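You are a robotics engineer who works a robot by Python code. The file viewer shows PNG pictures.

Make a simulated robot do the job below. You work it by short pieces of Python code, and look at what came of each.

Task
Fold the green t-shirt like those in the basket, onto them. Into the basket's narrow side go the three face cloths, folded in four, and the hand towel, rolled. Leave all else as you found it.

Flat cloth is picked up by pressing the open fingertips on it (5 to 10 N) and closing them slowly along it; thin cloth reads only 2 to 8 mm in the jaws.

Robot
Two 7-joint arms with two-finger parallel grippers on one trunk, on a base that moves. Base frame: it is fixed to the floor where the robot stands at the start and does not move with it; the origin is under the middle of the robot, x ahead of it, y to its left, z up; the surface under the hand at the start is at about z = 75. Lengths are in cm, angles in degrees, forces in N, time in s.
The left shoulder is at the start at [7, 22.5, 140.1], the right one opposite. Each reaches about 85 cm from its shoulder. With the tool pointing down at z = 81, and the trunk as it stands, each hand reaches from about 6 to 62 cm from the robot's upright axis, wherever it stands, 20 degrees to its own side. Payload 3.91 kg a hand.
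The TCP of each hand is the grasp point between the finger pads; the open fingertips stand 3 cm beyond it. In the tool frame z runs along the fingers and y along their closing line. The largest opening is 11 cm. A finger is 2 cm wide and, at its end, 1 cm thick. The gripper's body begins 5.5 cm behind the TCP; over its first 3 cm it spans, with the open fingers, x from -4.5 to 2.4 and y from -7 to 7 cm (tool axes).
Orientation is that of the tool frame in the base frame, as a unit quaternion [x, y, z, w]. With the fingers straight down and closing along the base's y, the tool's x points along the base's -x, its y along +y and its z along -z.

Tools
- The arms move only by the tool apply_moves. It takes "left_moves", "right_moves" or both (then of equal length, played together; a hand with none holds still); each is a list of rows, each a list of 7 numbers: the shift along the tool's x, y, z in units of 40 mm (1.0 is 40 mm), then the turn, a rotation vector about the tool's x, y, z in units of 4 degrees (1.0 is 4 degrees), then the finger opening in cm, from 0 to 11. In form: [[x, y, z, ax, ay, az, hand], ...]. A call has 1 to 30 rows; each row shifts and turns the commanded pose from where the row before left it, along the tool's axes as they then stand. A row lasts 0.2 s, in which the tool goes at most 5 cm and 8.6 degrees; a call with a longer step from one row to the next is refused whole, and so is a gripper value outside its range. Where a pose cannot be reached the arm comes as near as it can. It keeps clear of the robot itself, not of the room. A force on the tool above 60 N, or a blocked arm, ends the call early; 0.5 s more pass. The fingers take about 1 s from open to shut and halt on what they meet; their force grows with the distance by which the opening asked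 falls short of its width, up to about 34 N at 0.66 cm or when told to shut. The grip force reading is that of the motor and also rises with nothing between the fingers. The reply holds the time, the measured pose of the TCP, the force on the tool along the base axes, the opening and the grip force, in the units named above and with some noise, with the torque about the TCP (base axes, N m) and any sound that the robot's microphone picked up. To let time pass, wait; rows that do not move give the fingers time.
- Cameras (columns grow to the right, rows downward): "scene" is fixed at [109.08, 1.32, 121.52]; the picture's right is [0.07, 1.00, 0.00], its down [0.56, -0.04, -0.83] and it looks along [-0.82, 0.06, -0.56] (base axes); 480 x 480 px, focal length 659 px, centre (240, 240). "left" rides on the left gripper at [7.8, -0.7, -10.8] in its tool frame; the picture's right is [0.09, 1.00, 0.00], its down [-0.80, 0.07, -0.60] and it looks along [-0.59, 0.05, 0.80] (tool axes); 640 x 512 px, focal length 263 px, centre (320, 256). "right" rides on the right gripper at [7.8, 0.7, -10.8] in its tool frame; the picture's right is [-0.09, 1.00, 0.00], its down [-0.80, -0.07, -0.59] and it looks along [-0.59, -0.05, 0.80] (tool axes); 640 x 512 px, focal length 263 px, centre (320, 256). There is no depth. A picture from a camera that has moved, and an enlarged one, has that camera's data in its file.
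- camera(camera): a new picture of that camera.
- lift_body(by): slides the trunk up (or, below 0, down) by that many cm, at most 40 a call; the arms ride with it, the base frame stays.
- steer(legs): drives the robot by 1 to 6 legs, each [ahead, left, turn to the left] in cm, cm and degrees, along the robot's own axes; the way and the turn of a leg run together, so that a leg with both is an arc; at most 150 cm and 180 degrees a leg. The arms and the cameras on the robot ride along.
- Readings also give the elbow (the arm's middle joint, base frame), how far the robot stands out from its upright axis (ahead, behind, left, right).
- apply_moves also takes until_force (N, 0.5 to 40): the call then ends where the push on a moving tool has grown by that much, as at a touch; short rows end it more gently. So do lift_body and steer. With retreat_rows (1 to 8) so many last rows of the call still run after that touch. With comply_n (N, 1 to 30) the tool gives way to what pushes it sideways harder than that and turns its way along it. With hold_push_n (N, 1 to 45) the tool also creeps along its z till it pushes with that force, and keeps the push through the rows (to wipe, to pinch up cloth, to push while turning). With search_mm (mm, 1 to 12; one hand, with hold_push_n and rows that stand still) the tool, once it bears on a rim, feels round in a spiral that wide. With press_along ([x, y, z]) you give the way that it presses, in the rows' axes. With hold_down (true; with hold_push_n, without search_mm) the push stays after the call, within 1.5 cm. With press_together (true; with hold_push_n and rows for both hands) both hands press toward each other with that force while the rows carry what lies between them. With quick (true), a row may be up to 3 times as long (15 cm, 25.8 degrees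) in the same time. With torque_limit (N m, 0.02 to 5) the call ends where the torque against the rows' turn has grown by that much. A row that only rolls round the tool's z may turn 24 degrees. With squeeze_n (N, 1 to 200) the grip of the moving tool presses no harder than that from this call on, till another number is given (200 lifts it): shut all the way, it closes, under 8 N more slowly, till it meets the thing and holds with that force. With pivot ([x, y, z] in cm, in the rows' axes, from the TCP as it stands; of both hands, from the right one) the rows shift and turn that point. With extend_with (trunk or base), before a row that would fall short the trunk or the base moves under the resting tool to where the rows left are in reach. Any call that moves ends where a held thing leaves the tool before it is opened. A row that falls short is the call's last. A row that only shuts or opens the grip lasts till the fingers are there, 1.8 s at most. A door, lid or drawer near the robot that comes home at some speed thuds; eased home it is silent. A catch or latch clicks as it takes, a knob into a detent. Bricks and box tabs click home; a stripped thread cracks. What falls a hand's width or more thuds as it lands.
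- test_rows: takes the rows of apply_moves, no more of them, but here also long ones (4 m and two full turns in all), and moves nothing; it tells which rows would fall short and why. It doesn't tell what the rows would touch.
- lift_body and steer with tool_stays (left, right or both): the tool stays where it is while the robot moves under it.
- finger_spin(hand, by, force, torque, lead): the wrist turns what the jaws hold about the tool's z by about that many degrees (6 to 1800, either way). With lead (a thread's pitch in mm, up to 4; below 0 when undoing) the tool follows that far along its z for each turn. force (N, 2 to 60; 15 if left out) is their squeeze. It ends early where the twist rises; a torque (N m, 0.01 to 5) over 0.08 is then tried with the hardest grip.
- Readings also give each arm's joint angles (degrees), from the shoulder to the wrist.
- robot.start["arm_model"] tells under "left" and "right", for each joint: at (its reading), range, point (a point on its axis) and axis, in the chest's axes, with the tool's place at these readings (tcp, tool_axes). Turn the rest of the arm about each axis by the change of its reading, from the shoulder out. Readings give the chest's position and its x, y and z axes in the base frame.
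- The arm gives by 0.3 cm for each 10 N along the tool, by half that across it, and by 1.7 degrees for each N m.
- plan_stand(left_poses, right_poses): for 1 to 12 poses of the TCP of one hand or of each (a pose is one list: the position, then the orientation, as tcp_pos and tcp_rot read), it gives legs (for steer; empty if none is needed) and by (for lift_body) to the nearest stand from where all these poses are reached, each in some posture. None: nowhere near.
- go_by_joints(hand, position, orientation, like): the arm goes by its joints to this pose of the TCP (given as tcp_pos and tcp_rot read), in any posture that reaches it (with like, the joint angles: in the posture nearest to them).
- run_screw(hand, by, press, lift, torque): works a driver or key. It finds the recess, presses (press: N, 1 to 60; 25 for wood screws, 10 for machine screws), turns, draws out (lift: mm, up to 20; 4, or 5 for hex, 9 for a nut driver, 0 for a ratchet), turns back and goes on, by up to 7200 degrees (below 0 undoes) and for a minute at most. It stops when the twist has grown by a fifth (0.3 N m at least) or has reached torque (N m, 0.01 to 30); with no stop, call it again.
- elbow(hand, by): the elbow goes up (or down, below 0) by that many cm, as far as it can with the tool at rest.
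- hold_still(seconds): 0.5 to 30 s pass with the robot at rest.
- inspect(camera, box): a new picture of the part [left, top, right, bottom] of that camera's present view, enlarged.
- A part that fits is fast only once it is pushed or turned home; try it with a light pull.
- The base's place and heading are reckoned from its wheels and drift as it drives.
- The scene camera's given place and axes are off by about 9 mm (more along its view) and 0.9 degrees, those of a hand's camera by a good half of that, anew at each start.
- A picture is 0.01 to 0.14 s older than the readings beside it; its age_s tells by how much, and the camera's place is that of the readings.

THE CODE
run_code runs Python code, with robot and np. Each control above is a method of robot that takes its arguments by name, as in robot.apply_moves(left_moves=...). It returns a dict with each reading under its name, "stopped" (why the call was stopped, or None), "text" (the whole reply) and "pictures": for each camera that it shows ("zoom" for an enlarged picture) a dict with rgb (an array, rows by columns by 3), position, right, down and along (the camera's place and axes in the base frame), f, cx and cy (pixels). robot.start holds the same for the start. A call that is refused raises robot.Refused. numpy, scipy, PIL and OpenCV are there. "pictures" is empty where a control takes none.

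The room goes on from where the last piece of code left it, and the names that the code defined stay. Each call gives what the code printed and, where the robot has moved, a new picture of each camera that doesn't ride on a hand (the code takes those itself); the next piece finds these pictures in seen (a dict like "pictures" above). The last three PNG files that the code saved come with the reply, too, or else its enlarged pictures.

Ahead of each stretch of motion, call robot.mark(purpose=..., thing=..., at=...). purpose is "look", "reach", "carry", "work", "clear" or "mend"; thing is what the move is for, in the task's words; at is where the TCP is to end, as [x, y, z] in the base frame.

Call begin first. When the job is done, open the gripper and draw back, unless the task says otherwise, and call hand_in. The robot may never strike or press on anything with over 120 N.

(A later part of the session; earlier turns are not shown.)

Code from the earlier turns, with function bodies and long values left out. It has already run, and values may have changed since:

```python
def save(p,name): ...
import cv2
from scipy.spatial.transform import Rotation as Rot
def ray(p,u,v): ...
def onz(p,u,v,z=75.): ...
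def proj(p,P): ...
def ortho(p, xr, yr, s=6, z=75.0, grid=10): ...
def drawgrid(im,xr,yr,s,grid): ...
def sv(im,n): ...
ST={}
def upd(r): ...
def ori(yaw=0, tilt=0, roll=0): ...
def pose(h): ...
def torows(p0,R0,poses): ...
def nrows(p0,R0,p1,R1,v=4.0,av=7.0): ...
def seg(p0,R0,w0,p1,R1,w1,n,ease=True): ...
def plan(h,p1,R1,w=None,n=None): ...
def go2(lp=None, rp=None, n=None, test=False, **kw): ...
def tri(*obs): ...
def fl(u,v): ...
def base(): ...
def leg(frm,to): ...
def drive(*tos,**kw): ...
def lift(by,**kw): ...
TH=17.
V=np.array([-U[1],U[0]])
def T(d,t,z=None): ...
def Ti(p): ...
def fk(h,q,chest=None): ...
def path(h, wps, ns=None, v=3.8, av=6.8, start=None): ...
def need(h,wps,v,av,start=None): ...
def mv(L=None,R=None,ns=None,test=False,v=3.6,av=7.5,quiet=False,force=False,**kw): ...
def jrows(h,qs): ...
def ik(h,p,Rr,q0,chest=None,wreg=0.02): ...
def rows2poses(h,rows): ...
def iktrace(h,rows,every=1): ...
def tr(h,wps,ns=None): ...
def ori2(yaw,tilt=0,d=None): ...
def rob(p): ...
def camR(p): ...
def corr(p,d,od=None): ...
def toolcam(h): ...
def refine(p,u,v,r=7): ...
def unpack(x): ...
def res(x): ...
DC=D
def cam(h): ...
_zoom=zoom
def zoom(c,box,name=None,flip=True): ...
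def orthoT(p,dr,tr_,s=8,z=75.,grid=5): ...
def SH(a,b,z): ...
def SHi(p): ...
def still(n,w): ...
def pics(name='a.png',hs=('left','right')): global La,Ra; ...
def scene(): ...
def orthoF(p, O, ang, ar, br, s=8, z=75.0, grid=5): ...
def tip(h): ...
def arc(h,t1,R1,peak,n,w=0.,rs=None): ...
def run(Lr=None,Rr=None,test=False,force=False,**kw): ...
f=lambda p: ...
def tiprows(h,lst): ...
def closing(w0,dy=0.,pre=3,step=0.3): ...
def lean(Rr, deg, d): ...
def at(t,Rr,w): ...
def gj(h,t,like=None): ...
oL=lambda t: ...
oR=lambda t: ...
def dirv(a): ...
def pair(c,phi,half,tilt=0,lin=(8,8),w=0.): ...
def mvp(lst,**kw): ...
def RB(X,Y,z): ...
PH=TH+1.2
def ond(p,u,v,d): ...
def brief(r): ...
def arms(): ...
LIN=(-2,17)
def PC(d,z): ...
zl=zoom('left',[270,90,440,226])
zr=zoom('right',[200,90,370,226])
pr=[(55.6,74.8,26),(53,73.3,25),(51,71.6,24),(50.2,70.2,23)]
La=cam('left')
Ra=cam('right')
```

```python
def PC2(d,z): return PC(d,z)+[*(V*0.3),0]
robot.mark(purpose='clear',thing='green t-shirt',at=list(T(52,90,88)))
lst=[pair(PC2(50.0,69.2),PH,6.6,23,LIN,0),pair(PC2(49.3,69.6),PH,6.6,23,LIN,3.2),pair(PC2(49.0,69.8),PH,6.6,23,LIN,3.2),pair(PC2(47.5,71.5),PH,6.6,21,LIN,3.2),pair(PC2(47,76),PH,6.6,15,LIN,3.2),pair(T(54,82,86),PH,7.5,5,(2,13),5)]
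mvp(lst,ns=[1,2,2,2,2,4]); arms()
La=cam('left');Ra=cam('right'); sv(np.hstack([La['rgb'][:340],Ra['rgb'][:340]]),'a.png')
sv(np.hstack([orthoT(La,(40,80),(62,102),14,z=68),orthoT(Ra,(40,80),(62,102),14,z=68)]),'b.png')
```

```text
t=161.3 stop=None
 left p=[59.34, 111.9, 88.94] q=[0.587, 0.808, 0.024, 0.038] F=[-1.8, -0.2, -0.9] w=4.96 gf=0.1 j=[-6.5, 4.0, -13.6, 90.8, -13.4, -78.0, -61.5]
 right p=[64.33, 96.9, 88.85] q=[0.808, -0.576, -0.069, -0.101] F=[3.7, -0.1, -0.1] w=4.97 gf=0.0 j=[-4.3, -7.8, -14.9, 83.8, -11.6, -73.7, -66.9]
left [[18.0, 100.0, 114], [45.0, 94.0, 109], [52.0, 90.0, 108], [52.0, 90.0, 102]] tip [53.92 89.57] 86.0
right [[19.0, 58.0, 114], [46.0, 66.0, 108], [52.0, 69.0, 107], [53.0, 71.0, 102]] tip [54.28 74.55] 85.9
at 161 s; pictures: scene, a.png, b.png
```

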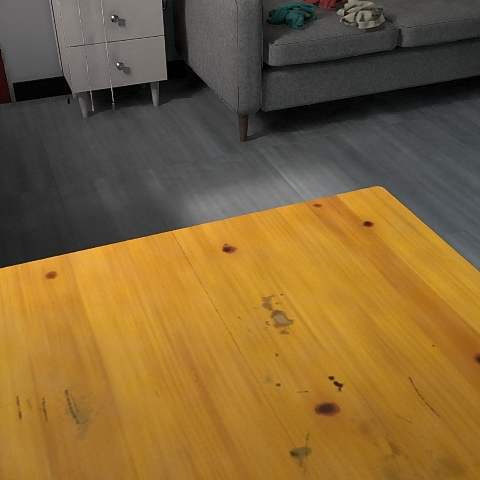

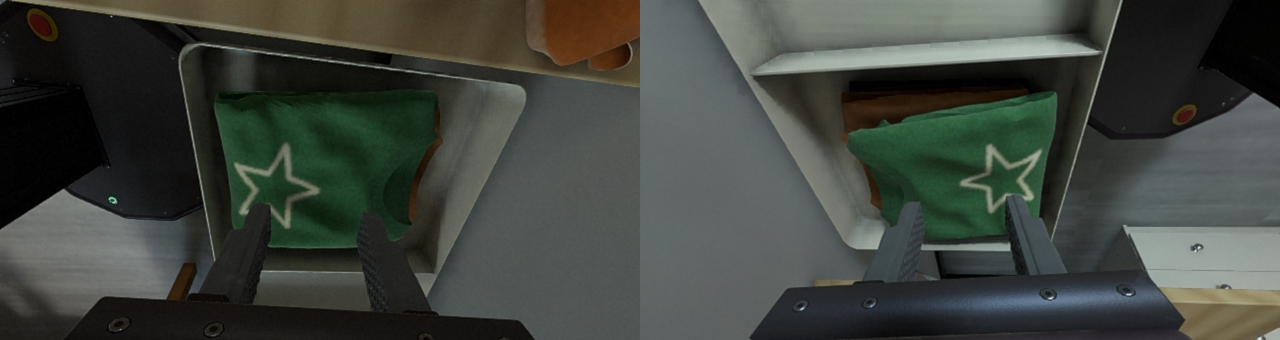

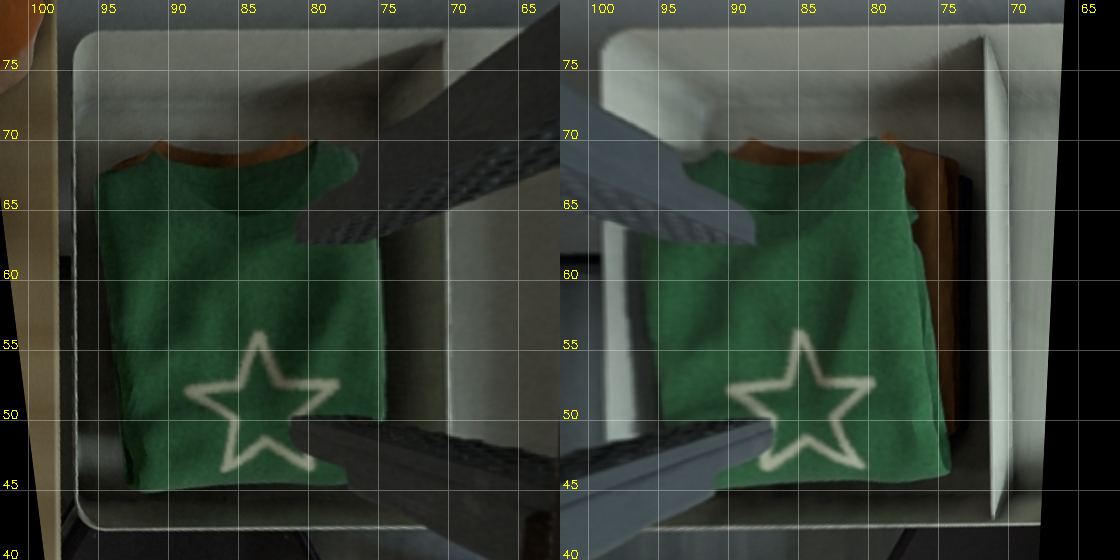

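```python
zl=zoom('left',[200,70,460,278]); zr=zoom('right',[180,60,440,268]); sv(np.hstack([zl['rgb'],zr['rgb']]),'a.png')
def stereo(A,B,dr,tr_,zs,s=4,win=9):
    # plane sweep in table frame
    def g(p,z):
        im=orthoT(p,dr,tr_,s,z,0).astype('f4').mean(2); im=np.log(im+8)
        m=cv2.blur(im,(win,win)); v=np.sqrt(np.maximum(cv2.blur(im*im,(win,win))-m*m,0))+1e-3; return im,m,v
    best=None
    sc=[]
    for z in zs:
        a,ma,va=g(A,z); b,mb,vb=g(B,z); c=(cv2.blur(a*b,(win,win))-ma*mb)/va/vb; sc.append(cv2.blur(c,(win,win)))
    sc=np.array(sc); return np.array(zs)[sc.argmax(0)],sc.max(0)
H,C=stereo(zl,zr,(44,72),(73,97),np.arange(65,74,.2),s=6,win=13)
print(H[3::12,3::12].round(1)); print(C[3::12,3::12].round(1))
```

```text
[[72.6 70.6 65.  65.8 65.8 65.4 65.  72.4 71.4 68.6 68.2 66. ]
 [69.8 66.4 67.  68.4 68.8 67.8 68.2 68.6 68.6 71.  66.4 66.4]
 [69.8 66.4 67.6 71.6 71.8 72.  71.6 71.4 68.6 69.  69.  66.4]
 [65.4 68.2 65.2 72.  70.  69.4 73.8 70.4 68.4 66.6 69.2 73.8]
 [65.2 68.  70.4 71.  68.4 69.8 70.  70.2 69.8 65.  69.8 67.2]
 [67.8 72.2 70.2 69.6 69.6 69.8 70.2 70.2 70.4 70.2 73.8 73.8]
 [67.8 72.4 70.  69.6 69.6 70.  69.8 69.6 70.4 70.2 73.8 73.8]
 [73.8 72.4 69.8 69.4 69.6 69.4 69.4 69.6 70.4 70.4 73.8 73.6]
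 [73.8 72.  70.  69.6 69.6 69.2 69.  69.4 70.  70.2 72.2 65. ]
 [70.6 72.2 69.8 69.6 69.4 69.  69.  69.2 69.6 69.6 72.  73. ]
 [73.8 72.2 69.8 69.2 69.2 69.4 69.  69.2 69.6 69.6 71.8 73. ]
 [73.8 67.4 69.8 66.4 73.8 69.4 69.4 69.2 69.4 73.6 71.4 73. ]
 [73.8 66.6 73.4 65.  71.4 69.4 69.4 69.2 68.8 69.  65.2 67.4]
 [73.8 69.  70.  68.4 69.2 69.  68.2 67.8 67.8 67.8 66.8 65. ]]
[[ 0.   0.   0.8  0.9  1.   0.9  0.9  0.9  0.6  0.7  0.4  0.2]
 [ 0.1  0.3  0.7  0.8  0.8  0.9  0.8  0.7  0.7  0.3  0.2  0.1]
 [ 0.2  0.1  0.3  0.7  0.8  0.8  0.6  0.6  0.5  0.4  0.4  0.2]
 [ 0.3  0.3  0.2  0.3  0.5  0.6  0.4  0.5  0.6  0.2  0.2  0.2]
 [ 0.5  0.4  0.2 -0.1  0.4  0.7  0.8  0.7  0.2  0.2  0.2  0.4]
 [ 0.8  0.5  0.6  0.3  0.7  0.8  0.9  0.8  0.6  0.6  0.7  0.6]
 [ 0.9  0.4  0.8  0.9  0.9  0.9  0.6  0.9  0.8  0.8  0.9  0.6]
 [ 0.9  0.5  0.8  0.9  0.9  0.8  0.8  0.9  0.8  0.8  0.7  0.6]
 [ 0.9  0.5  0.8  0.9  0.9  0.8  0.9  0.7  0.9  0.8  0.8  0.6]
 [ 0.8  0.6  0.8  0.7  0.8  0.9  0.9  0.8  0.9  0.8  0.7  0.7]
 [ 0.6  0.5  0.7  0.7  0.9  0.9  0.9  0.8  0.8  0.5  0.4  0.6]
 [ 0.4  0.2  0.3  0.4  0.3  0.6  0.9  0.6  0.4  0.3  0.2  0.4]
 [ 0.2  0.2  0.2  0.2  0.2  0.8  0.9  0.8  0.7  0.5  0.2  0.3]
 [ 0.1  0.1  0.1  0.5  0.8  0.8  0.8  0.8  0.7  0.7  0.4  0.3]]
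at 161 s; pictures: a.png
```

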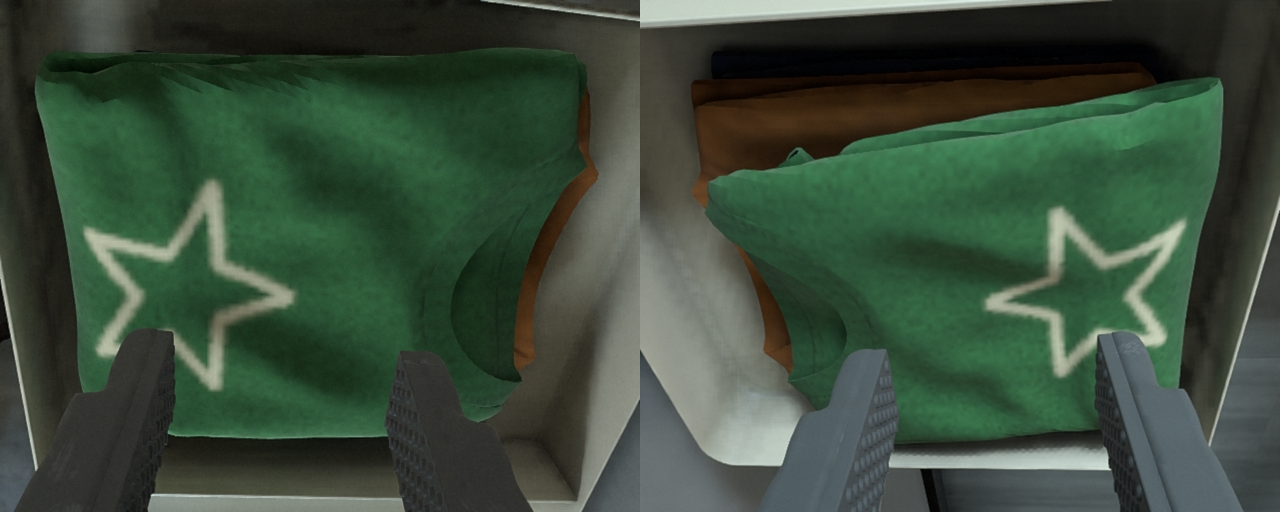

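```python
print(list(ST))
robot.mark(purpose='clear',thing='green t-shirt',at=list(T(18,43,89)))
drive([*T(-24,32),TH])
robot.mark(purpose='look',thing='shelf that the left arm touched',at=list(RB(50,26,128)))
WL=[(RB(46,18,100),ori2(-25,35),8),(RB(50,26,128),ori(42,62),8)]
WR=[(RB(46,-14,94),ori2(60,25),8),(RB(48,-20,104),ori(17,15),8)]
if mv(WL,WR,test=True): mv(WL,WR)
La=cam('left'); sv(La['rgb'][::-1,::-1].copy(),'a.png'); arms()
```

```text
['clock', 'left_tcp_pos', 'left_tcp_rot', 'left_contact_force', 'left_wrist_torque', 'left_gripper_width', 'left_gripper_force', 'left_joint angles', 'left_elbow', 'right_tcp_pos', 'right_tcp_rot', 'right_contact_force', 'right_wrist_torque', 'right_gripper_width', 'right_gripper_force', 'right_joint angles', 'right_elbow', 'trunk travel left (down, up)', 'robot x, y, heading', 'stands out', 'chest position', 'chest axes', 'arm_model', "left joints allow a turn about the tool's z of", "right joints allow a turn about the tool's z of", 'left_mean force', 'right_mean force', 'right hand out of reach, approached as far as the arm can', 'the left forearm leant on something, up to 18 N', 'stops so far', 'stopped in row 4 (left hand)', 'left hand out of reach, approached as far as the arm can']
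t=165.9 stop=None
 left p=[36.46, 58.69, 88.92] q=[0.582, 0.812, 0.023, 0.038] F=[0.2, 1.0, -0.5] w=4.96 gf=0.0 j=[-6.4, 3.6, -13.2, 90.6, -13.7, -78.1, -61.7]
 right p=[41.63, 43.73, 88.84] q=[0.812, -0.57, -0.07, -0.1] F=[1.2, 1.0, -0.5] w=4.97 gf=0.0 j=[-3.6, -6.4, -15.3, 83.5, -16.3, -73.3, -61.7]
 base [0.76, 33.3, 17.9] out [47.0, 26.0, 30.0, 29.0]
[8, 9] every row is in reach
t=171.6 stop=None
 left p=[40.24, 73.36, 128.04] q=[-0.308, 0.8, 0.185, 0.48] F=[-0.7, 2.6, 0.2] w=7.97 gf=0.1 j=[45.9, 66.9, -70.7, 137.1, 43.6, -91.3, 50.0]
 right p=[52.46, 28.92, 104.05] q=[-0.146, 0.98, 0.019, 0.13] F=[2.0, 0.6, -0.6] w=7.98 gf=0.1 j=[0.0, 6.2, -15.5, 108.3, 36.7, -92.5, -19.5]
left [[-8.0, 81.0, 135], [4.0, 56.0, 133], [9.0, 51.0, 137], [13.0, 53.0, 135]] tip [26.53 59.51] 126.6
right [[-16.0, 6.0, 114], [11.0, 15.0, 120], [18.0, 12.0, 123], [19.0, 12.0, 117]] tip [23.6  12.32] 101.2
at 172 s; pictures: scene, a.png
```

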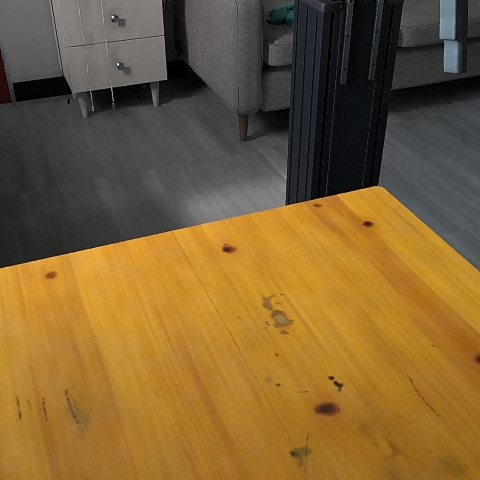

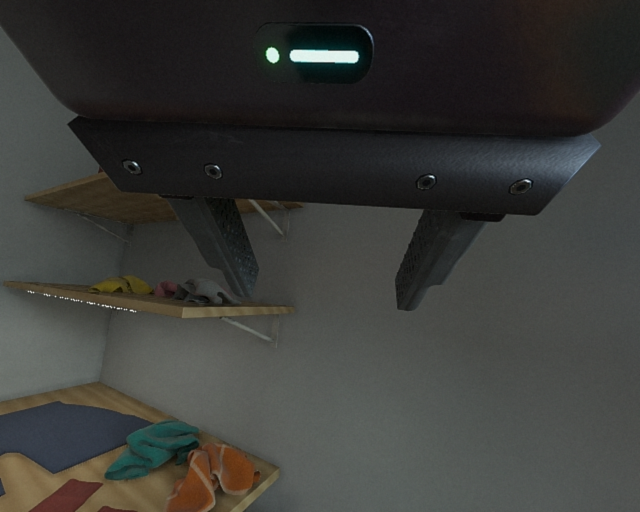

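```python
z=zoom('left',[330,170,580,270],'a.png')
for uv in((639-185,511-313),(639-294,511-310),(639-240,511-300),(639-178,511-297)): print(uv,[Ti(onz(La,*uv,zz)).round(0) for zz in(121,122.5)],ond(La,*uv,80))
print({k:ST[k] for k in ST if 'out of reach' in k or 'leant' in k or 'stop' in k})
Ra=cam('right'); sv(Ra['rgb'][::-1,::-1].copy(),'b.png')
```

```text
(454, 198) [array([44., 96.]), array([35., 84.])] [ 80.   145.8  114.79]
(345, 201) [array([78., 95.]), array([59., 83.])] [ 80.    96.37 120.79]
(399, 211) [array([ 94., 132.]), array([ 72., 110.])] [ 80.   118.33 121.94]
(461, 214) [array([ 74., 142.]), array([ 57., 117.])] [ 80.   151.5  120.43]
{'right hand out of reach, approached as far as the arm can': 'row 1', 'the left forearm leant on something, up to 18 N': '', 'stops so far': 1, 'stopped in row 4 (left hand)': 'the arm was blocked (forearm on something outside); the commanded pose is now the measured one', 'left hand out of reach, approached as far as the arm can': 'row 1'}
at 172 s; pictures: a.png, b.png
```

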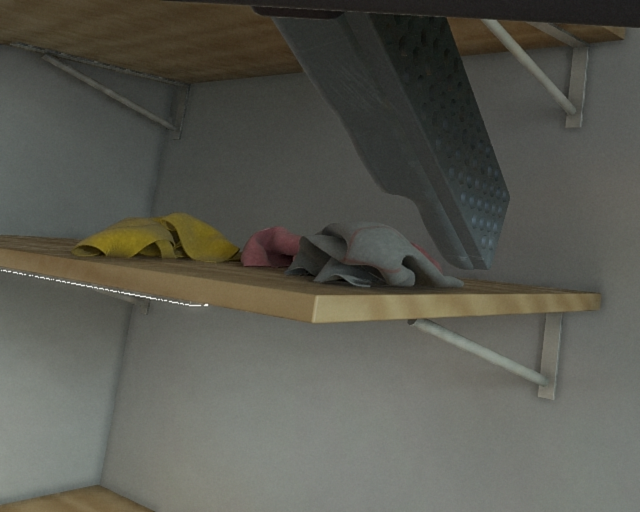

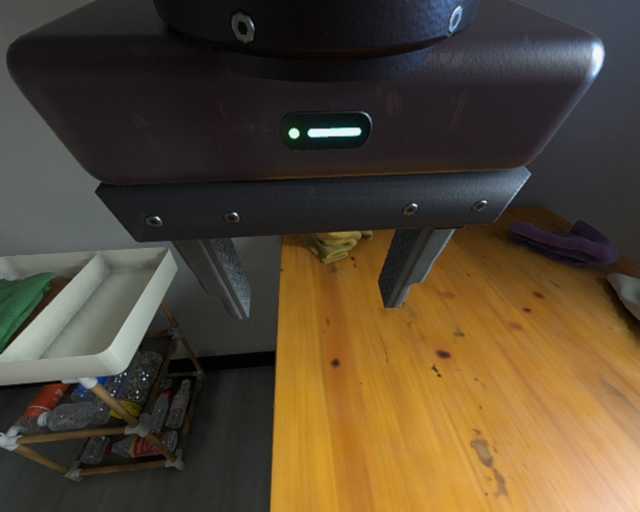

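```python
robot.mark(purpose='reach',thing='pink face cloth',at=list(T(10,-47,97)))
drive([*T(-24,-22),TH])
WL=[(RB(46,16,108),ori2(0,35),8),(T(15,-27,96),ori(TH-80,20),8)]
WR=[(RB(42,-23,100),ori(17,12),8),(T(10,-47,96),ori(17,5),8)]
if mv(WL,WR,test=True): mv(WL,WR)
arms(); pics()
```

```text
t=175.0 stop=None
 left p=[58.33, 20.87, 128.01] q=[-0.304, 0.802, 0.181, 0.481] F=[-1.5, 0.6, 0.5] w=7.97 gf=0.0 j=[45.9, 66.9, -70.6, 137.1, 43.8, -91.3, 50.0]
 right p=[69.93, -23.77, 104.09] q=[-0.14, 0.981, 0.017, 0.13] F=[1.0, -0.1, -1.9] w=7.98 gf=0.0 j=[0.0, 6.2, -15.5, 108.3, 36.7, -92.5, -19.5]
 base [18.63, -18.82, 16.7] out [54.0, 26.0, 56.0, 31.0]
[7, 9] every row is in reach
t=180.2 stop=None
 left p=[56.48, -11.01, 95.95] q=[0.516, 0.839, -0.088, 0.149] F=[0.1, -0.2, -1.7] w=7.97 gf=0.1 j=[-3.5, -6.6, -17.1, 93.0, -53.2, -77.1, -10.5]
 right p=[57.62, -31.65, 95.97] q=[-0.149, 0.988, 0.007, 0.045] F=[-0.4, 0.0, 0.2] w=7.98 gf=0.0 j=[-24.0, 0.9, -6.1, 116.1, 34.4, -86.2, -28.8]
left [[-16.0, -5.0, 114], [11.0, -14.0, 113], [13.0, -21.0, 114], [14.0, -23.0, 109]] tip [ 15.19 -28.05] 93.1
right [[-27.0, -46.0, 116], [1.0, -44.0, 115], [8.0, -47.0, 115], [9.0, -47.0, 110]] tip [ 10.32 -47.11] 93.0
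at 180 s; pictures: scene, a.png
```

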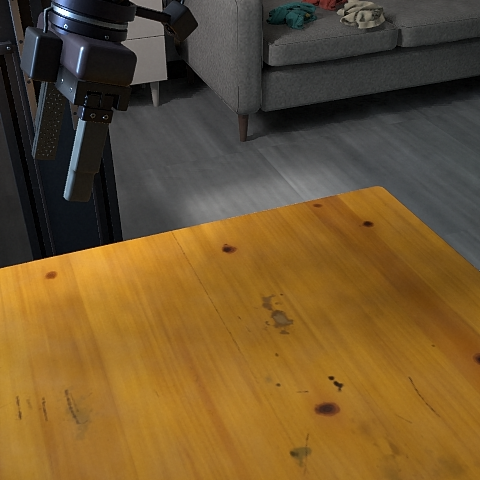

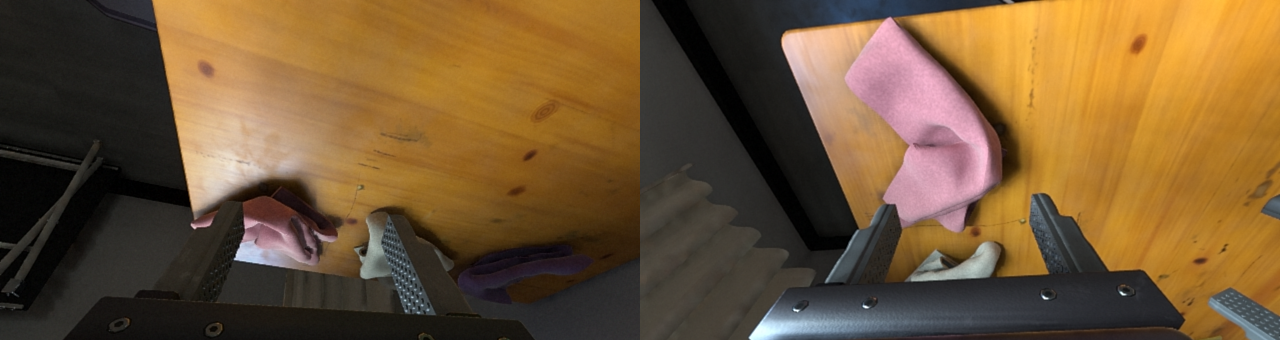

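```python
zl=zoom('left',[180,150,350,286],'a.png'); zr=zoom('right',[150,0,450,240],'b.png')
Sa=scene()
print('K4 now',onz(Ra,*refine(Ra,498,43)),onz(La,*refine(La,205,69)),'scene',onz(Sa,*refine(Sa,51,274)))
print('corner',Ti(onz(Ra,143,35)), Ti(onz(Ra,242,228)),Ti(onz(Ra,450,0)))
sv(np.hstack([orthoT(La,(-2,30),(-64,-34),18,z=77),orthoT(Ra,(-2,30),(-64,-34),18,z=77)]),'c.png')
```

```text
K4 now [ 47.73 -17.14  75.  ] [ 47.56 -16.98  75.  ] scene [ 48.62 -16.32  75.  ]
corner [  1.53 -62.98] [ 23.68 -60.01] [  1.41 -35.51]
at 180 s; pictures: a.png, b.png, c.png
```

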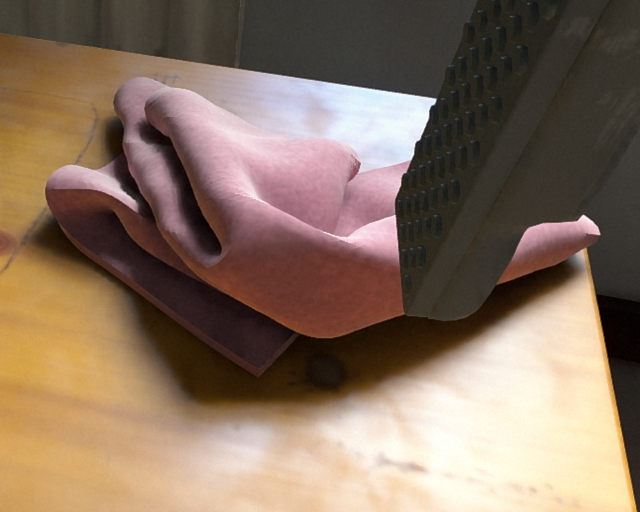

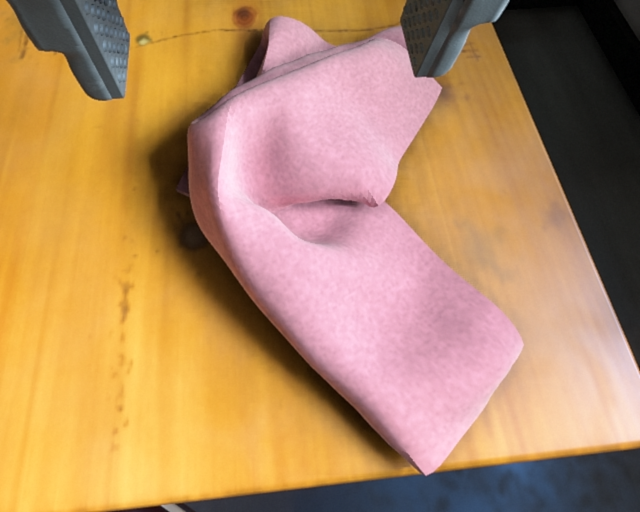

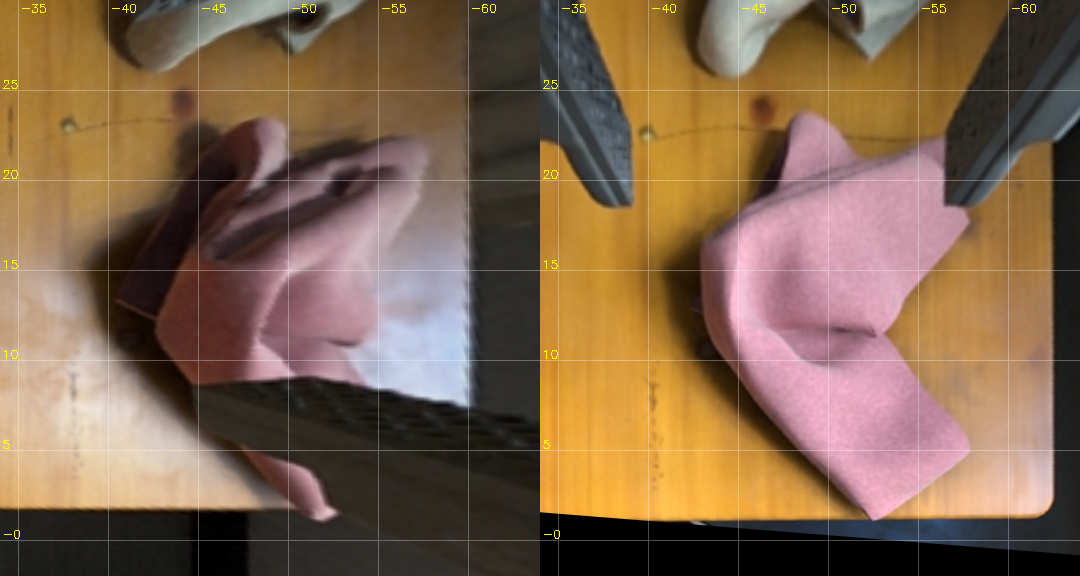

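```python
z1=zoom('right',[195,5,302,91]); z2=zoom('left',[170,180,277,266]); z3=zoom('right',[225,160,332,246]); z4=zoom('left',[250,175,357,261])
f=lambda z:z['rgb'][::-1,::-1]
sv(np.vstack([np.hstack([f(z1),f(z2)]),np.hstack([f(z3),f(z4)])]),'a.png')
print(tri((zl,*fl(597,232)),(zr,*fl(428,474))),tri((zl,*fl(260,376)),(zr,*fl(177,190))))
```

```text
(array([ 50.62, -39.61,  76.27]), [3.3, 4.0]) (array([ 59.45, -25.87,  75.2 ]), [4.1, 2.8])
at 180 s; pictures: a.png
```

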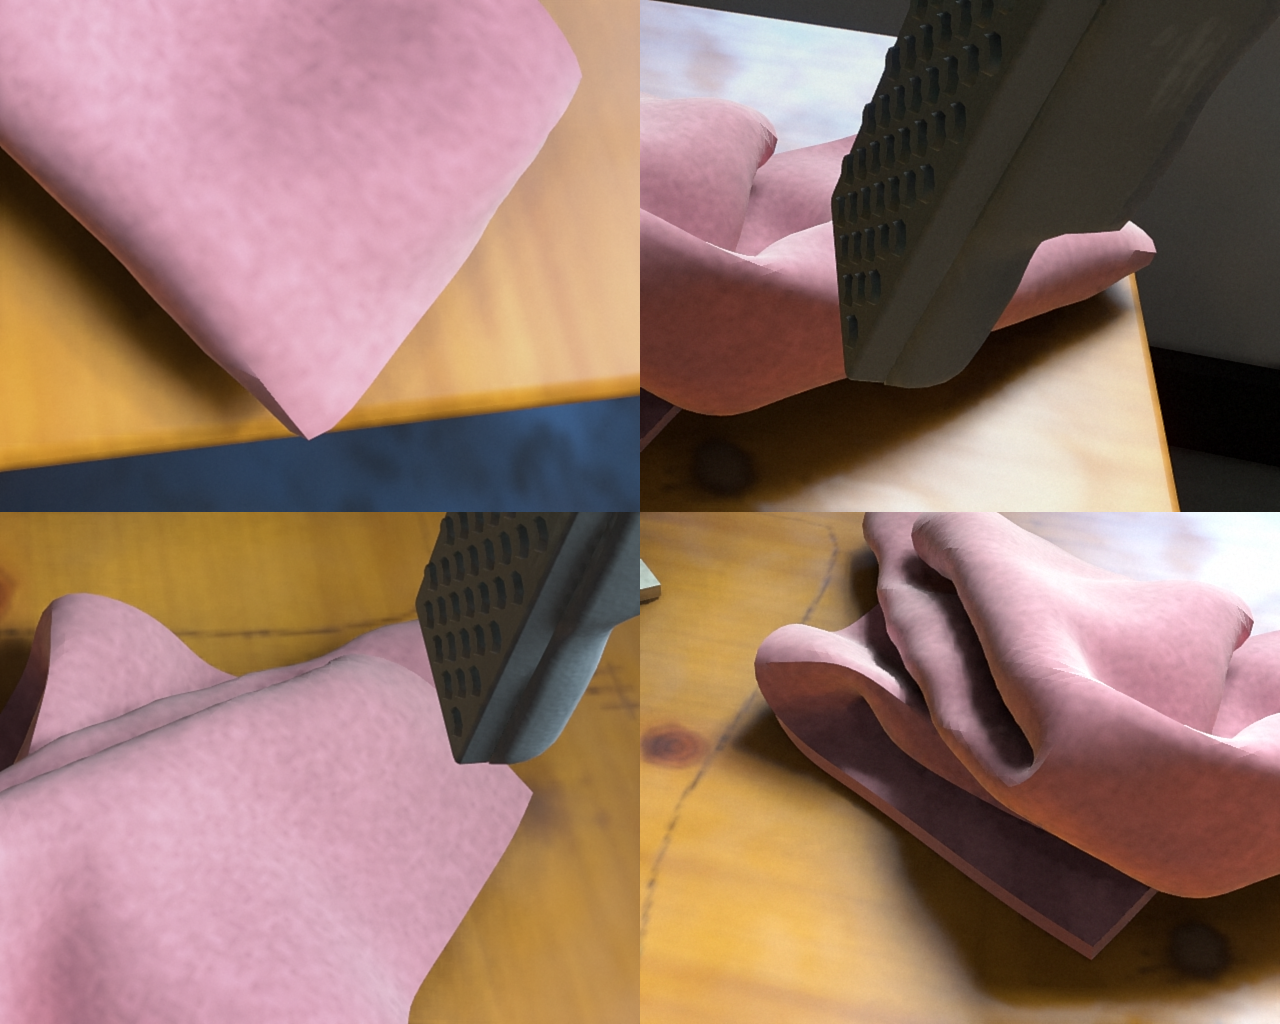

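```python
Rp=Ra; zp=z3
mv(R=[at(T(17,-57,85),ori(17,0),5)],ns=[4])
Ra=cam('right'); z4=zoom('right',[230,90,430,250]); sv(np.hstack([Ra['rgb'][::-1,::-1],z4['rgb'][::-1,::-1]]),'a.png')
```

```text
t=181.5 stop=None
 left p=[56.6, -11.01, 95.89] q=[0.516, 0.839, -0.088, 0.148] F=[-0.9, 0.1, 0.1] w=7.97 gf=0.1 j=[-3.6, -6.4, -17.2, 93.1, -53.1, -77.0, -10.4]
 right p=[67.14, -39.09, 87.88] q=[-0.146, 0.989, 0.003, -0.001] F=[1.5, -0.6, 1.4] w=5.01 gf=0.0 j=[-2.5, -4.5, 16.9, 85.9, 22.7, -81.6, -39.6]
at 181 s; pictures: scene, a.png
```

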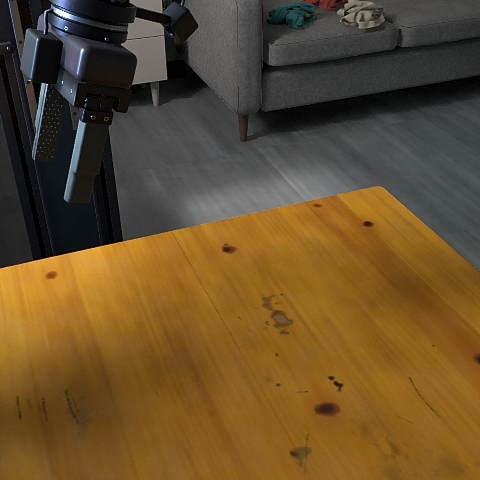

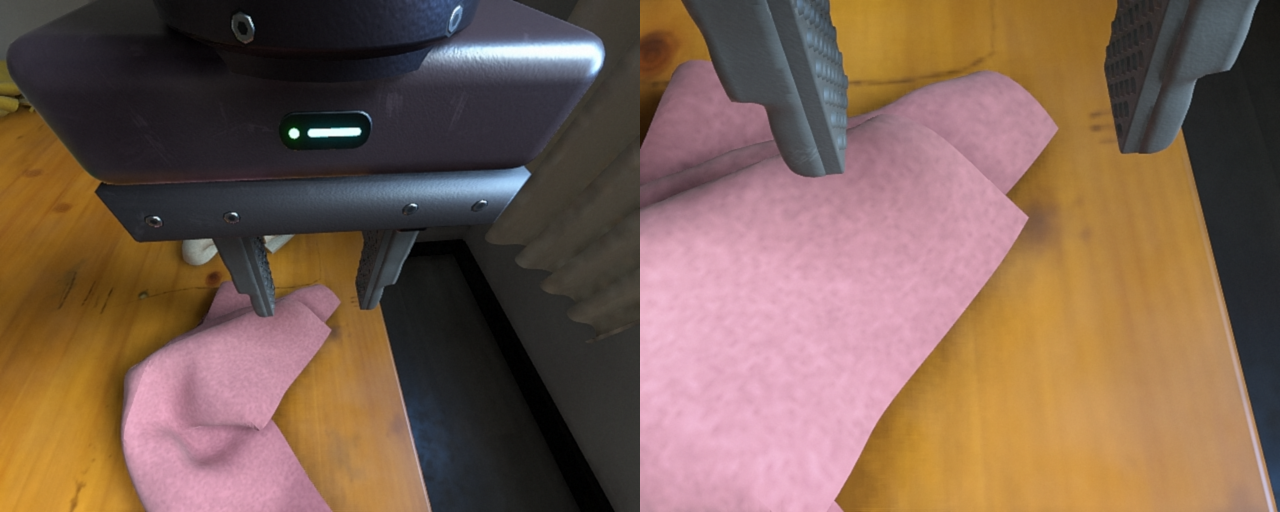

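```python
X,e=tri((zp,*fl(532,795-512)),(z4,*fl(388,217))); print('C2',Ti(X),X[2],e)
X2,e=tri((zr,*fl(378,205)),(Ra,*fl(262,429))); print('nose',Ti(X2),X2[2],e)
print('C3',[Ti(onz(z4,*fl(418,128),z)) for z in(75.3,76,77,78)])
H,C=stereo(zr,z4,(12,24),(-60,-48),np.arange(75,83,.15),s=16,win=15)
print(H[8::16,8::16].round(1)); print(C[8::16,8::16].round(1))
```

```text
C2 [ 18.74 -58.49] 75.13907259686717 [0.7, 0.6]
nose [ 11.26 -52.72] 77.08107656654336 [1.9, 1.3]
C3 [array([ 21.45, -59.74]), array([ 21.1 , -59.64]), array([ 20.59, -59.51]), array([ 20.09, -59.38])]
[[76.8 77.4 78.2 77.7 77.4 75.  75.  75.  75.2 78.3 78.2 78. ]
 [77.1 75.  80.  77.7 77.7 75.6 75.6 76.5 78.2 79.5 79.4 79.4]
 [75.3 76.1 78.8 77.6 75.2 75.3 76.8 77.9 78.8 80.9 80.7 78.2]
 [75.  75.  75.8 78.3 75.2 76.8 78.  81.2 76.2 79.8 79.4 79.7]
 [76.2 76.7 77.3 78.  77.3 77.9 78.3 82.1 81.3 81.  75.  75. ]
 [77.  78.5 79.2 79.4 78.9 79.5 80.  82.8 82.7 75.8 75.2 75. ]
 [77.4 79.4 80.9 81.3 81.9 81.5 75.6 82.4 76.1 75.2 75.  75. ]
 [77.7 79.7 82.1 83.  83.  77.7 77.3 76.5 75.2 75.2 77.3 77. ]
 [77.3 79.5 78.9 78.6 78.2 77.6 76.8 75.5 75.6 75.  77.9 77. ]
 [76.8 78.9 78.9 78.6 78.3 77.6 75.9 75.8 76.1 75.  82.8 77. ]
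 [76.4 78.9 79.1 78.8 78.5 77.3 76.7 75.  78.3 76.7 75.  77.1]
 [76.2 77.3 78.8 78.8 78.5 77.3 77.1 77.6 79.8 83.  81.8 75. ]]
[[0.8 0.3 0.2 0.3 0.2 0.6 0.9 0.9 0.6 0.3 0.4 0.3]
 [0.9 0.6 0.3 0.1 0.2 0.6 0.8 0.9 0.3 0.4 0.4 0.3]
 [0.8 0.8 0.6 0.3 0.1 0.6 0.7 0.6 0.2 0.2 0.3 0.4]
 [0.9 0.9 0.9 0.4 0.2 0.4 0.6 0.3 0.2 0.3 0.2 0.4]
 [0.9 0.9 0.9 0.7 0.4 0.3 0.5 0.1 0.2 0.3 0.1 0.4]
 [0.7 0.9 0.9 0.8 0.5 0.4 0.3 0.2 0.3 0.5 0.9 0.7]
 [0.3 0.7 0.9 0.8 0.6 0.4 0.3 0.3 0.4 0.9 0.9 0.5]
 [0.6 0.5 0.6 0.8 0.7 0.6 0.3 0.5 0.9 0.9 0.6 0.5]
 [0.7 0.5 0.3 0.3 0.4 0.4 0.4 0.9 0.8 0.7 0.6 0.5]
 [0.7 0.5 0.6 0.4 0.3 0.4 0.8 0.9 0.7 0.7 0.5 0.7]
 [0.6 0.6 0.7 0.4 0.2 0.3 0.8 0.7 0.7 0.5 0.5 0.7]
 [0.4 0.6 0.7 0.6 0.3 0.8 0.7 0.6 0.6 0.4 0.6 0.5]]
at 181 s; pictures: none, as the robot has not moved
```

```python
z5=zoom('right',[270,165,377,251]); sv(orthoT(z5,(14,27),(-64,-51),50,z=75.5,grid=1),'a.png'); sv(z5['rgb'][::-1,::-1].copy(),'b.png')
```

```text
at 181 s; pictures: a.png, b.png
```

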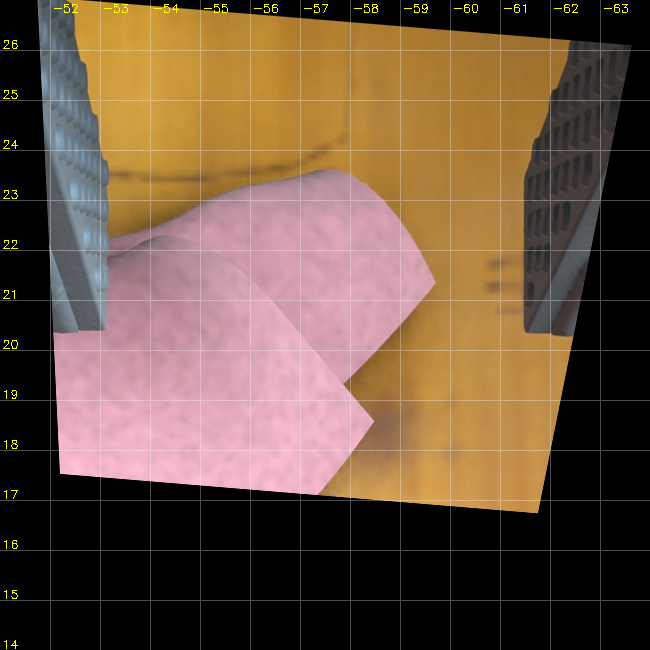

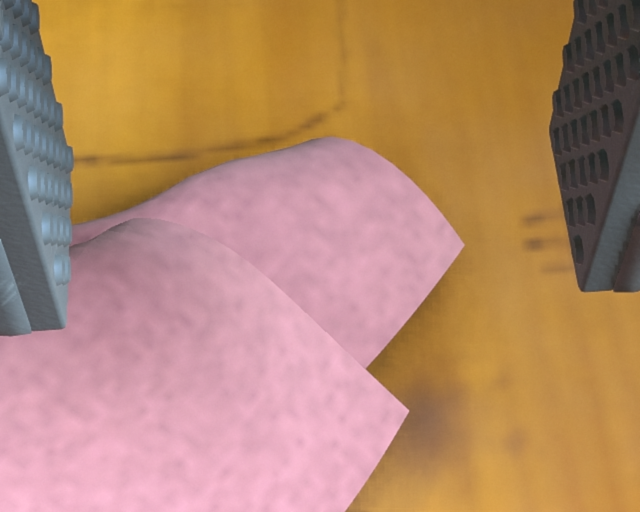

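```python
def pinchpose(h,c,out,z=76.3,w=3.0,tl=4,lean_=0,yaw=None):
    # c: centre (base xy), out: base angle toward the outer finger; returns pose and sign of tool y toward inner finger
    cands=[out+90,out-90]
    ref=yaw if yaw is not None else base()[2]
    y=min(cands,key=lambda a:abs((a-ref+180)%360-180))
    Rr=lean(ori(y,lean_),tl,out+180)
    sg=-np.sign(np.dot(Rr.apply([0,1,0]),dirv(out)))
    return at([c[0],c[1],z],Rr,w),sg
def one(h,rows,**kw): return run(rows,None,**kw) if h=='left' else run(None,rows,**kw)
def mv1(h,wps,**kw): return mv(wps,None,**kw) if h=='left' else mv(None,wps,**kw)
P,sg=pinchpose('right',T(21.25,-58.3),TH-41.5,z=76.4,w=2.9,tl=7); print(sg)
hov=(P[0]+[0,0,5],P[1],2.9)
robot.mark(purpose='reach',thing='pink face cloth',at=list(P[0]))
mv1('right',[hov,P],ns=[7,3])
r=one('right',still(7,2.9),hold_push_n=6); print(Ti(tip('right')),tip('right')[2])
zoom('right',[240,130,400,258],'a.png',flip=False);
```

```text
1.0
t=184.1 stop=None
 left p=[56.5, -10.99, 95.91] q=[0.516, 0.839, -0.087, 0.148] F=[-0.7, 0.4, -0.5] w=7.97 gf=0.1 j=[-3.6, -6.4, -17.1, 93.2, -53.1, -77.1, -10.4]
 right p=[71.87, -39.3, 79.43] q=[-0.538, 0.84, 0.05, -0.034] F=[3.2, -0.7, -1.1] w=2.91 gf=0.0 j=[15.2, 4.8, 20.4, 48.7, -4.3, -71.0, -65.3]
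t=185.8 stop=None
 left p=[56.5, -10.98, 95.92] q=[0.516, 0.839, -0.087, 0.148] F=[-0.9, 0.5, -0.6] w=7.97 gf=0.1 j=[-3.6, -6.4, -17.2, 93.2, -53.1, -77.0, -10.4]
 right p=[71.8, -39.28, 78.34] q=[-0.538, 0.84, 0.051, -0.035] F=[1.3, -0.8, 3.6] w=2.93 gf=0.5 j=[16.6, 5.4, 20.1, 44.6, -4.3, -68.5, -65.3]
[ 21.09 -58.32] 75.36298196962568
at 186 s; pictures: scene, a.png
```

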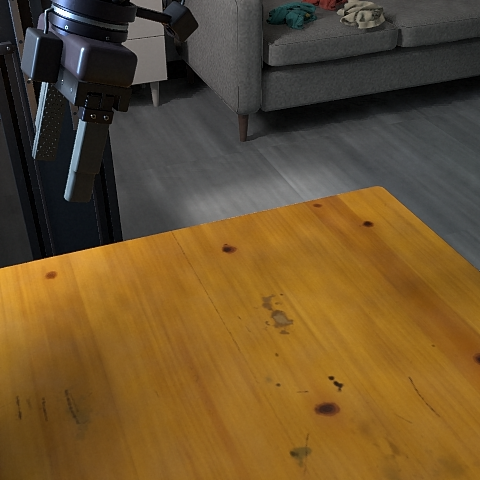

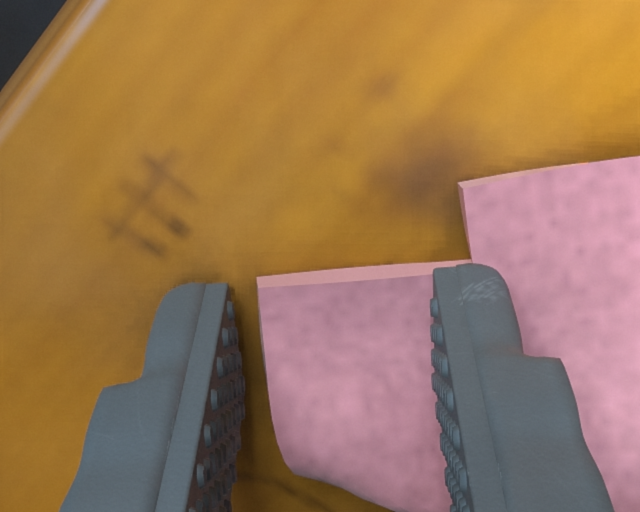

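```python
r=one('right',closing(2.9,sg*1.2,pre=2),hold_push_n=7); print(Ti(tip('right')),tip('right')[2])
zoom('right',[240,130,400,258],'a.png',flip=False);
```

```text
t=188.3 stop=None
 left p=[56.52, -11.01, 95.95] q=[0.516, 0.839, -0.087, 0.148] F=[-0.3, 0.4, -0.6] w=7.97 gf=0.0 j=[-3.5, -6.5, -17.2, 93.1, -53.1, -77.1, -10.4]
 right p=[70.76, -38.74, 78.36] q=[-0.54, 0.84, 0.051, -0.033] F=[3.4, -1.0, 8.1] w=0.48 gf=5.3 j=[14.0, 4.2, 19.9, 48.4, -4.4, -69.2, -64.9]
[ 20.27 -57.5 ] 75.3821203129215
at 188 s; pictures: scene, a.png
```

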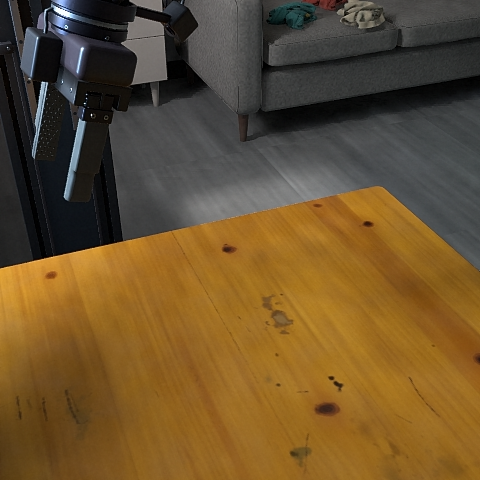

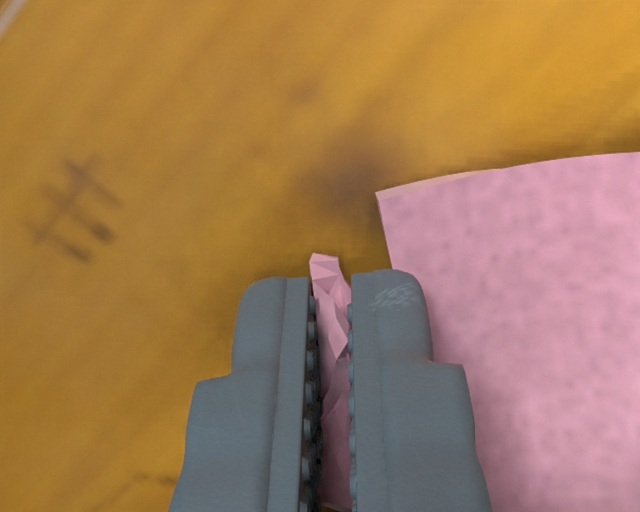

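```python
def side(h,phi,lin=0,tilt=0):
    # hand with its closing line along phi, fingers leaning inward by lin and forward by tilt
    s=-1 if h=='left' else 1
    return lean(lean(ori(phi+90*s),lin,phi+90*s),tilt,phi)
robot.mark(purpose='work',thing='pink face cloth',at=list(T(20,-21,114)))
WR=[at(T(20.5,-56,88),side('right',TH-35,0,5),0),at(T(20,-42,104),side('right',TH-15,15,18),0),at(T(20,-22,113),side('right',TH,25,25),0)]
WL=[at(T(16,-20,93),side('left',TH,25,5),8),at(T(18,-8,93),side('left',TH,40,5),6),at(T(20,0,93),side('left',TH,55,5),5)]
if mv(WL,WR,test=True): mv(WL,WR,squeeze_n=30)
upd(robot.hold_still(seconds=1.0)); arms(); La=cam('left');Ra=cam('right'); sv(np.hstack([La['rgb'][::-1,::-1],Ra['rgb'][::-1,::-1]]),'a.png')
```

```text
[4, 6, 6] every row is in reach
t=193.7 stop=None
 left p=[52.45, 18.88, 94.61] q=[0.541, 0.703, -0.244, 0.393] F=[-1.2, 0.3, -1.8] w=4.96 gf=0.0 j=[19.8, 41.9, -25.4, 55.5, -79.9, 15.9, -22.8]
 right p=[58.91, -5.91, 115.09] q=[0.795, -0.531, -0.042, -0.291] F=[3.1, 0.0, -0.7] w=0.27 gf=31.3 j=[-6.4, -7.8, -32.8, 124.6, 33.7, -90.4, -100.0]
left [[-7.0, 18.0, 123], [19.0, 23.0, 111], [18.0, 18.0, 106], [19.0, 14.0, 102]] tip [19.99  0.23] 92.9
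right [[-18.0, -41.0, 115], [4.0, -30.0, 128], [11.0, -31.0, 131], [13.0, -29.0, 126]] tip [ 19.91 -21.68] 112.6
at 196 s; pictures: scene, a.png
```

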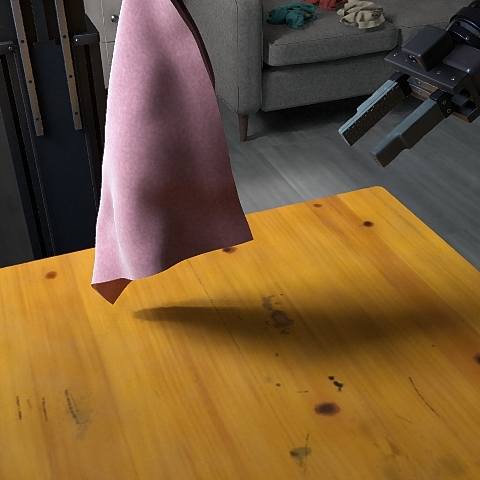

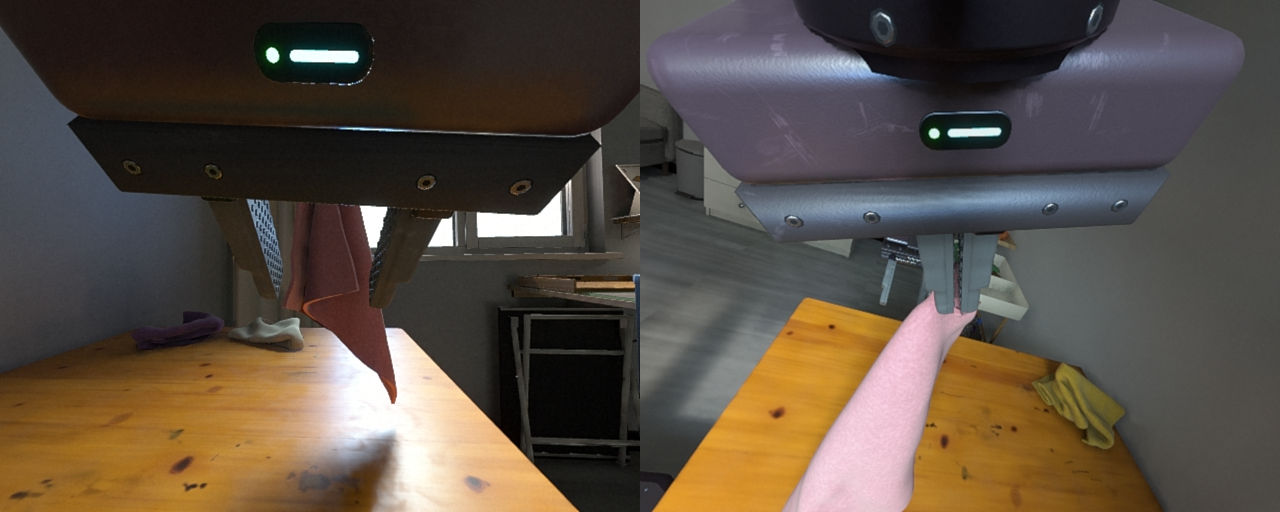

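```python
OD=np.array([-0.95,-0.75,0.])
def sc_corr(p):
    q=corr(p,DC['scene']); Ro=Rot.from_euler('z',OD[2],degrees=True); c=np.array([60.,0,0])
    q['position']=Ro.apply(q['position']-c)+c+[OD[0],OD[1],0]
    for k in('right','down','along'): q[k]=Ro.apply(q[k])
    return q
def scene(): return sc_corr(robot.camera(camera='scene')['pictures']['scene'])
def zoom(c,box,name=None,flip=True):
    z=_zoom(c,box,name,flip); return sc_corr(z) if c=='scene' else corr(z,DC[c])
Sa=scene()
zs=zoom('scene',[70,90,310,330],'a.png'); zl=zoom('left',[190,90,450,320],'b.png')
```

```text
at 199 s; pictures: a.png, b.png
```

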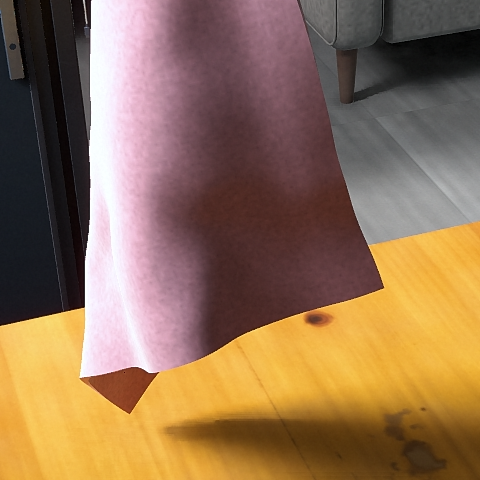

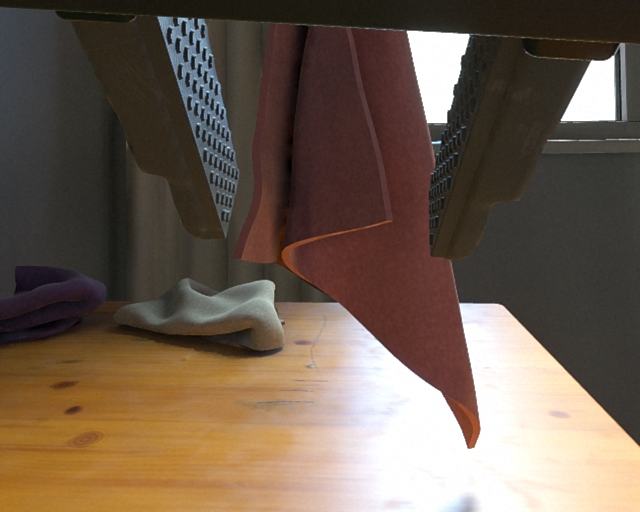

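```python
def show(X,e=None,n=''): print(n,'d,t,z=',np.array([*Ti(X),X[2]]).round(1),e)
for uv in((237,259),(390,222)):
    X,e=tri((zs,383,287),(zl,*fl(*uv))); show(X,e,str(uv)); print(np.linalg.norm(X-tip('right')))
X,e=tri((zs,131,413),(zl,*fl(471,447))); show(X,e,'bottom'); print(np.linalg.norm(X-tip('right')))
for a,b in(((320,100),(262,100)),):
    pass
def epi(A,uv,B,img,col=(0,255,0),flipB=True):
    o,d=ray(A,*uv); pts=[proj(B,o+d*s)[0] for s in np.linspace(20,90,50)]
    pts=np.array([fl(*p) if flipB else p for p in pts]).astype(int); cv2.polylines(img,[pts],False,col,1); return img
im=zl['rgb'][::-1,::-1].copy()
for uv in((383,287),(350,200),(320,100),(300,5),(300,305),(240,335)): epi(zs,uv,zl,im)
sv(im,'a.png')
```

```text
(237, 259) d,t,z= [ 25.1 -12.7  89.5] [0.5, 0.4]
25.36016683582957
(390, 222) d,t,z= [ 19.6 -11.2  89.1] [62.1, 65.6]
25.766772030949355
bottom d,t,z= [ 12.6 -22.2  75.9] [6.4, 5.8]
37.42134400991718
at 199 s; pictures: a.png
```

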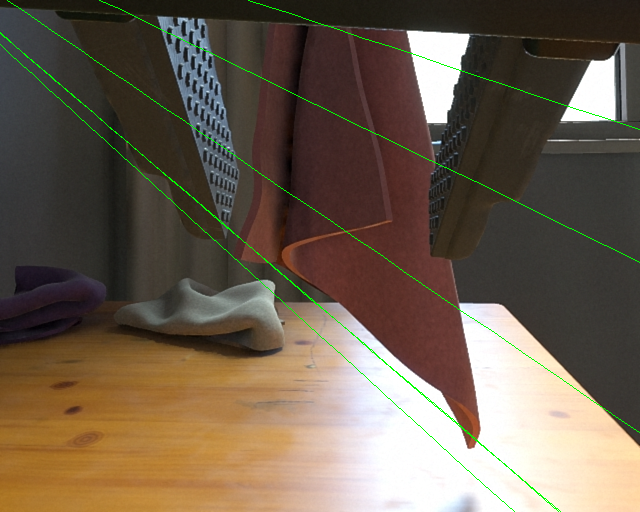

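```python
OLg=side('left',TH,64,0); zdir=OLg.apply([0,0,1])
G=T(24.75,-15.1,90.1)
robot.mark(purpose='reach',thing='pink face cloth',at=list(G-3*zdir))
mv1('left',[at(G-zdir*5,OLg,2.6)],ns=[5])
zl2=zoom('left',[240,130,400,258],'a.png'); Sa=scene()
```

```text
t=201.6 stop=None
 left p=[60.3, 9.9, 93.72] q=[0.506, 0.679, -0.316, 0.428] F=[-0.9, 1.7, -1.7] w=2.55 gf=0.0 j=[38.7, 29.4, -54.0, 37.6, -71.6, 34.9, -16.3]
 right p=[58.87, -6.03, 115.12] q=[0.795, -0.531, -0.042, -0.291] F=[3.1, 0.9, -1.6] w=0.27 gf=31.2 j=[-6.5, -7.6, -32.9, 124.7, 33.8, -90.3, -99.9]
at 203 s; pictures: scene, a.png
```

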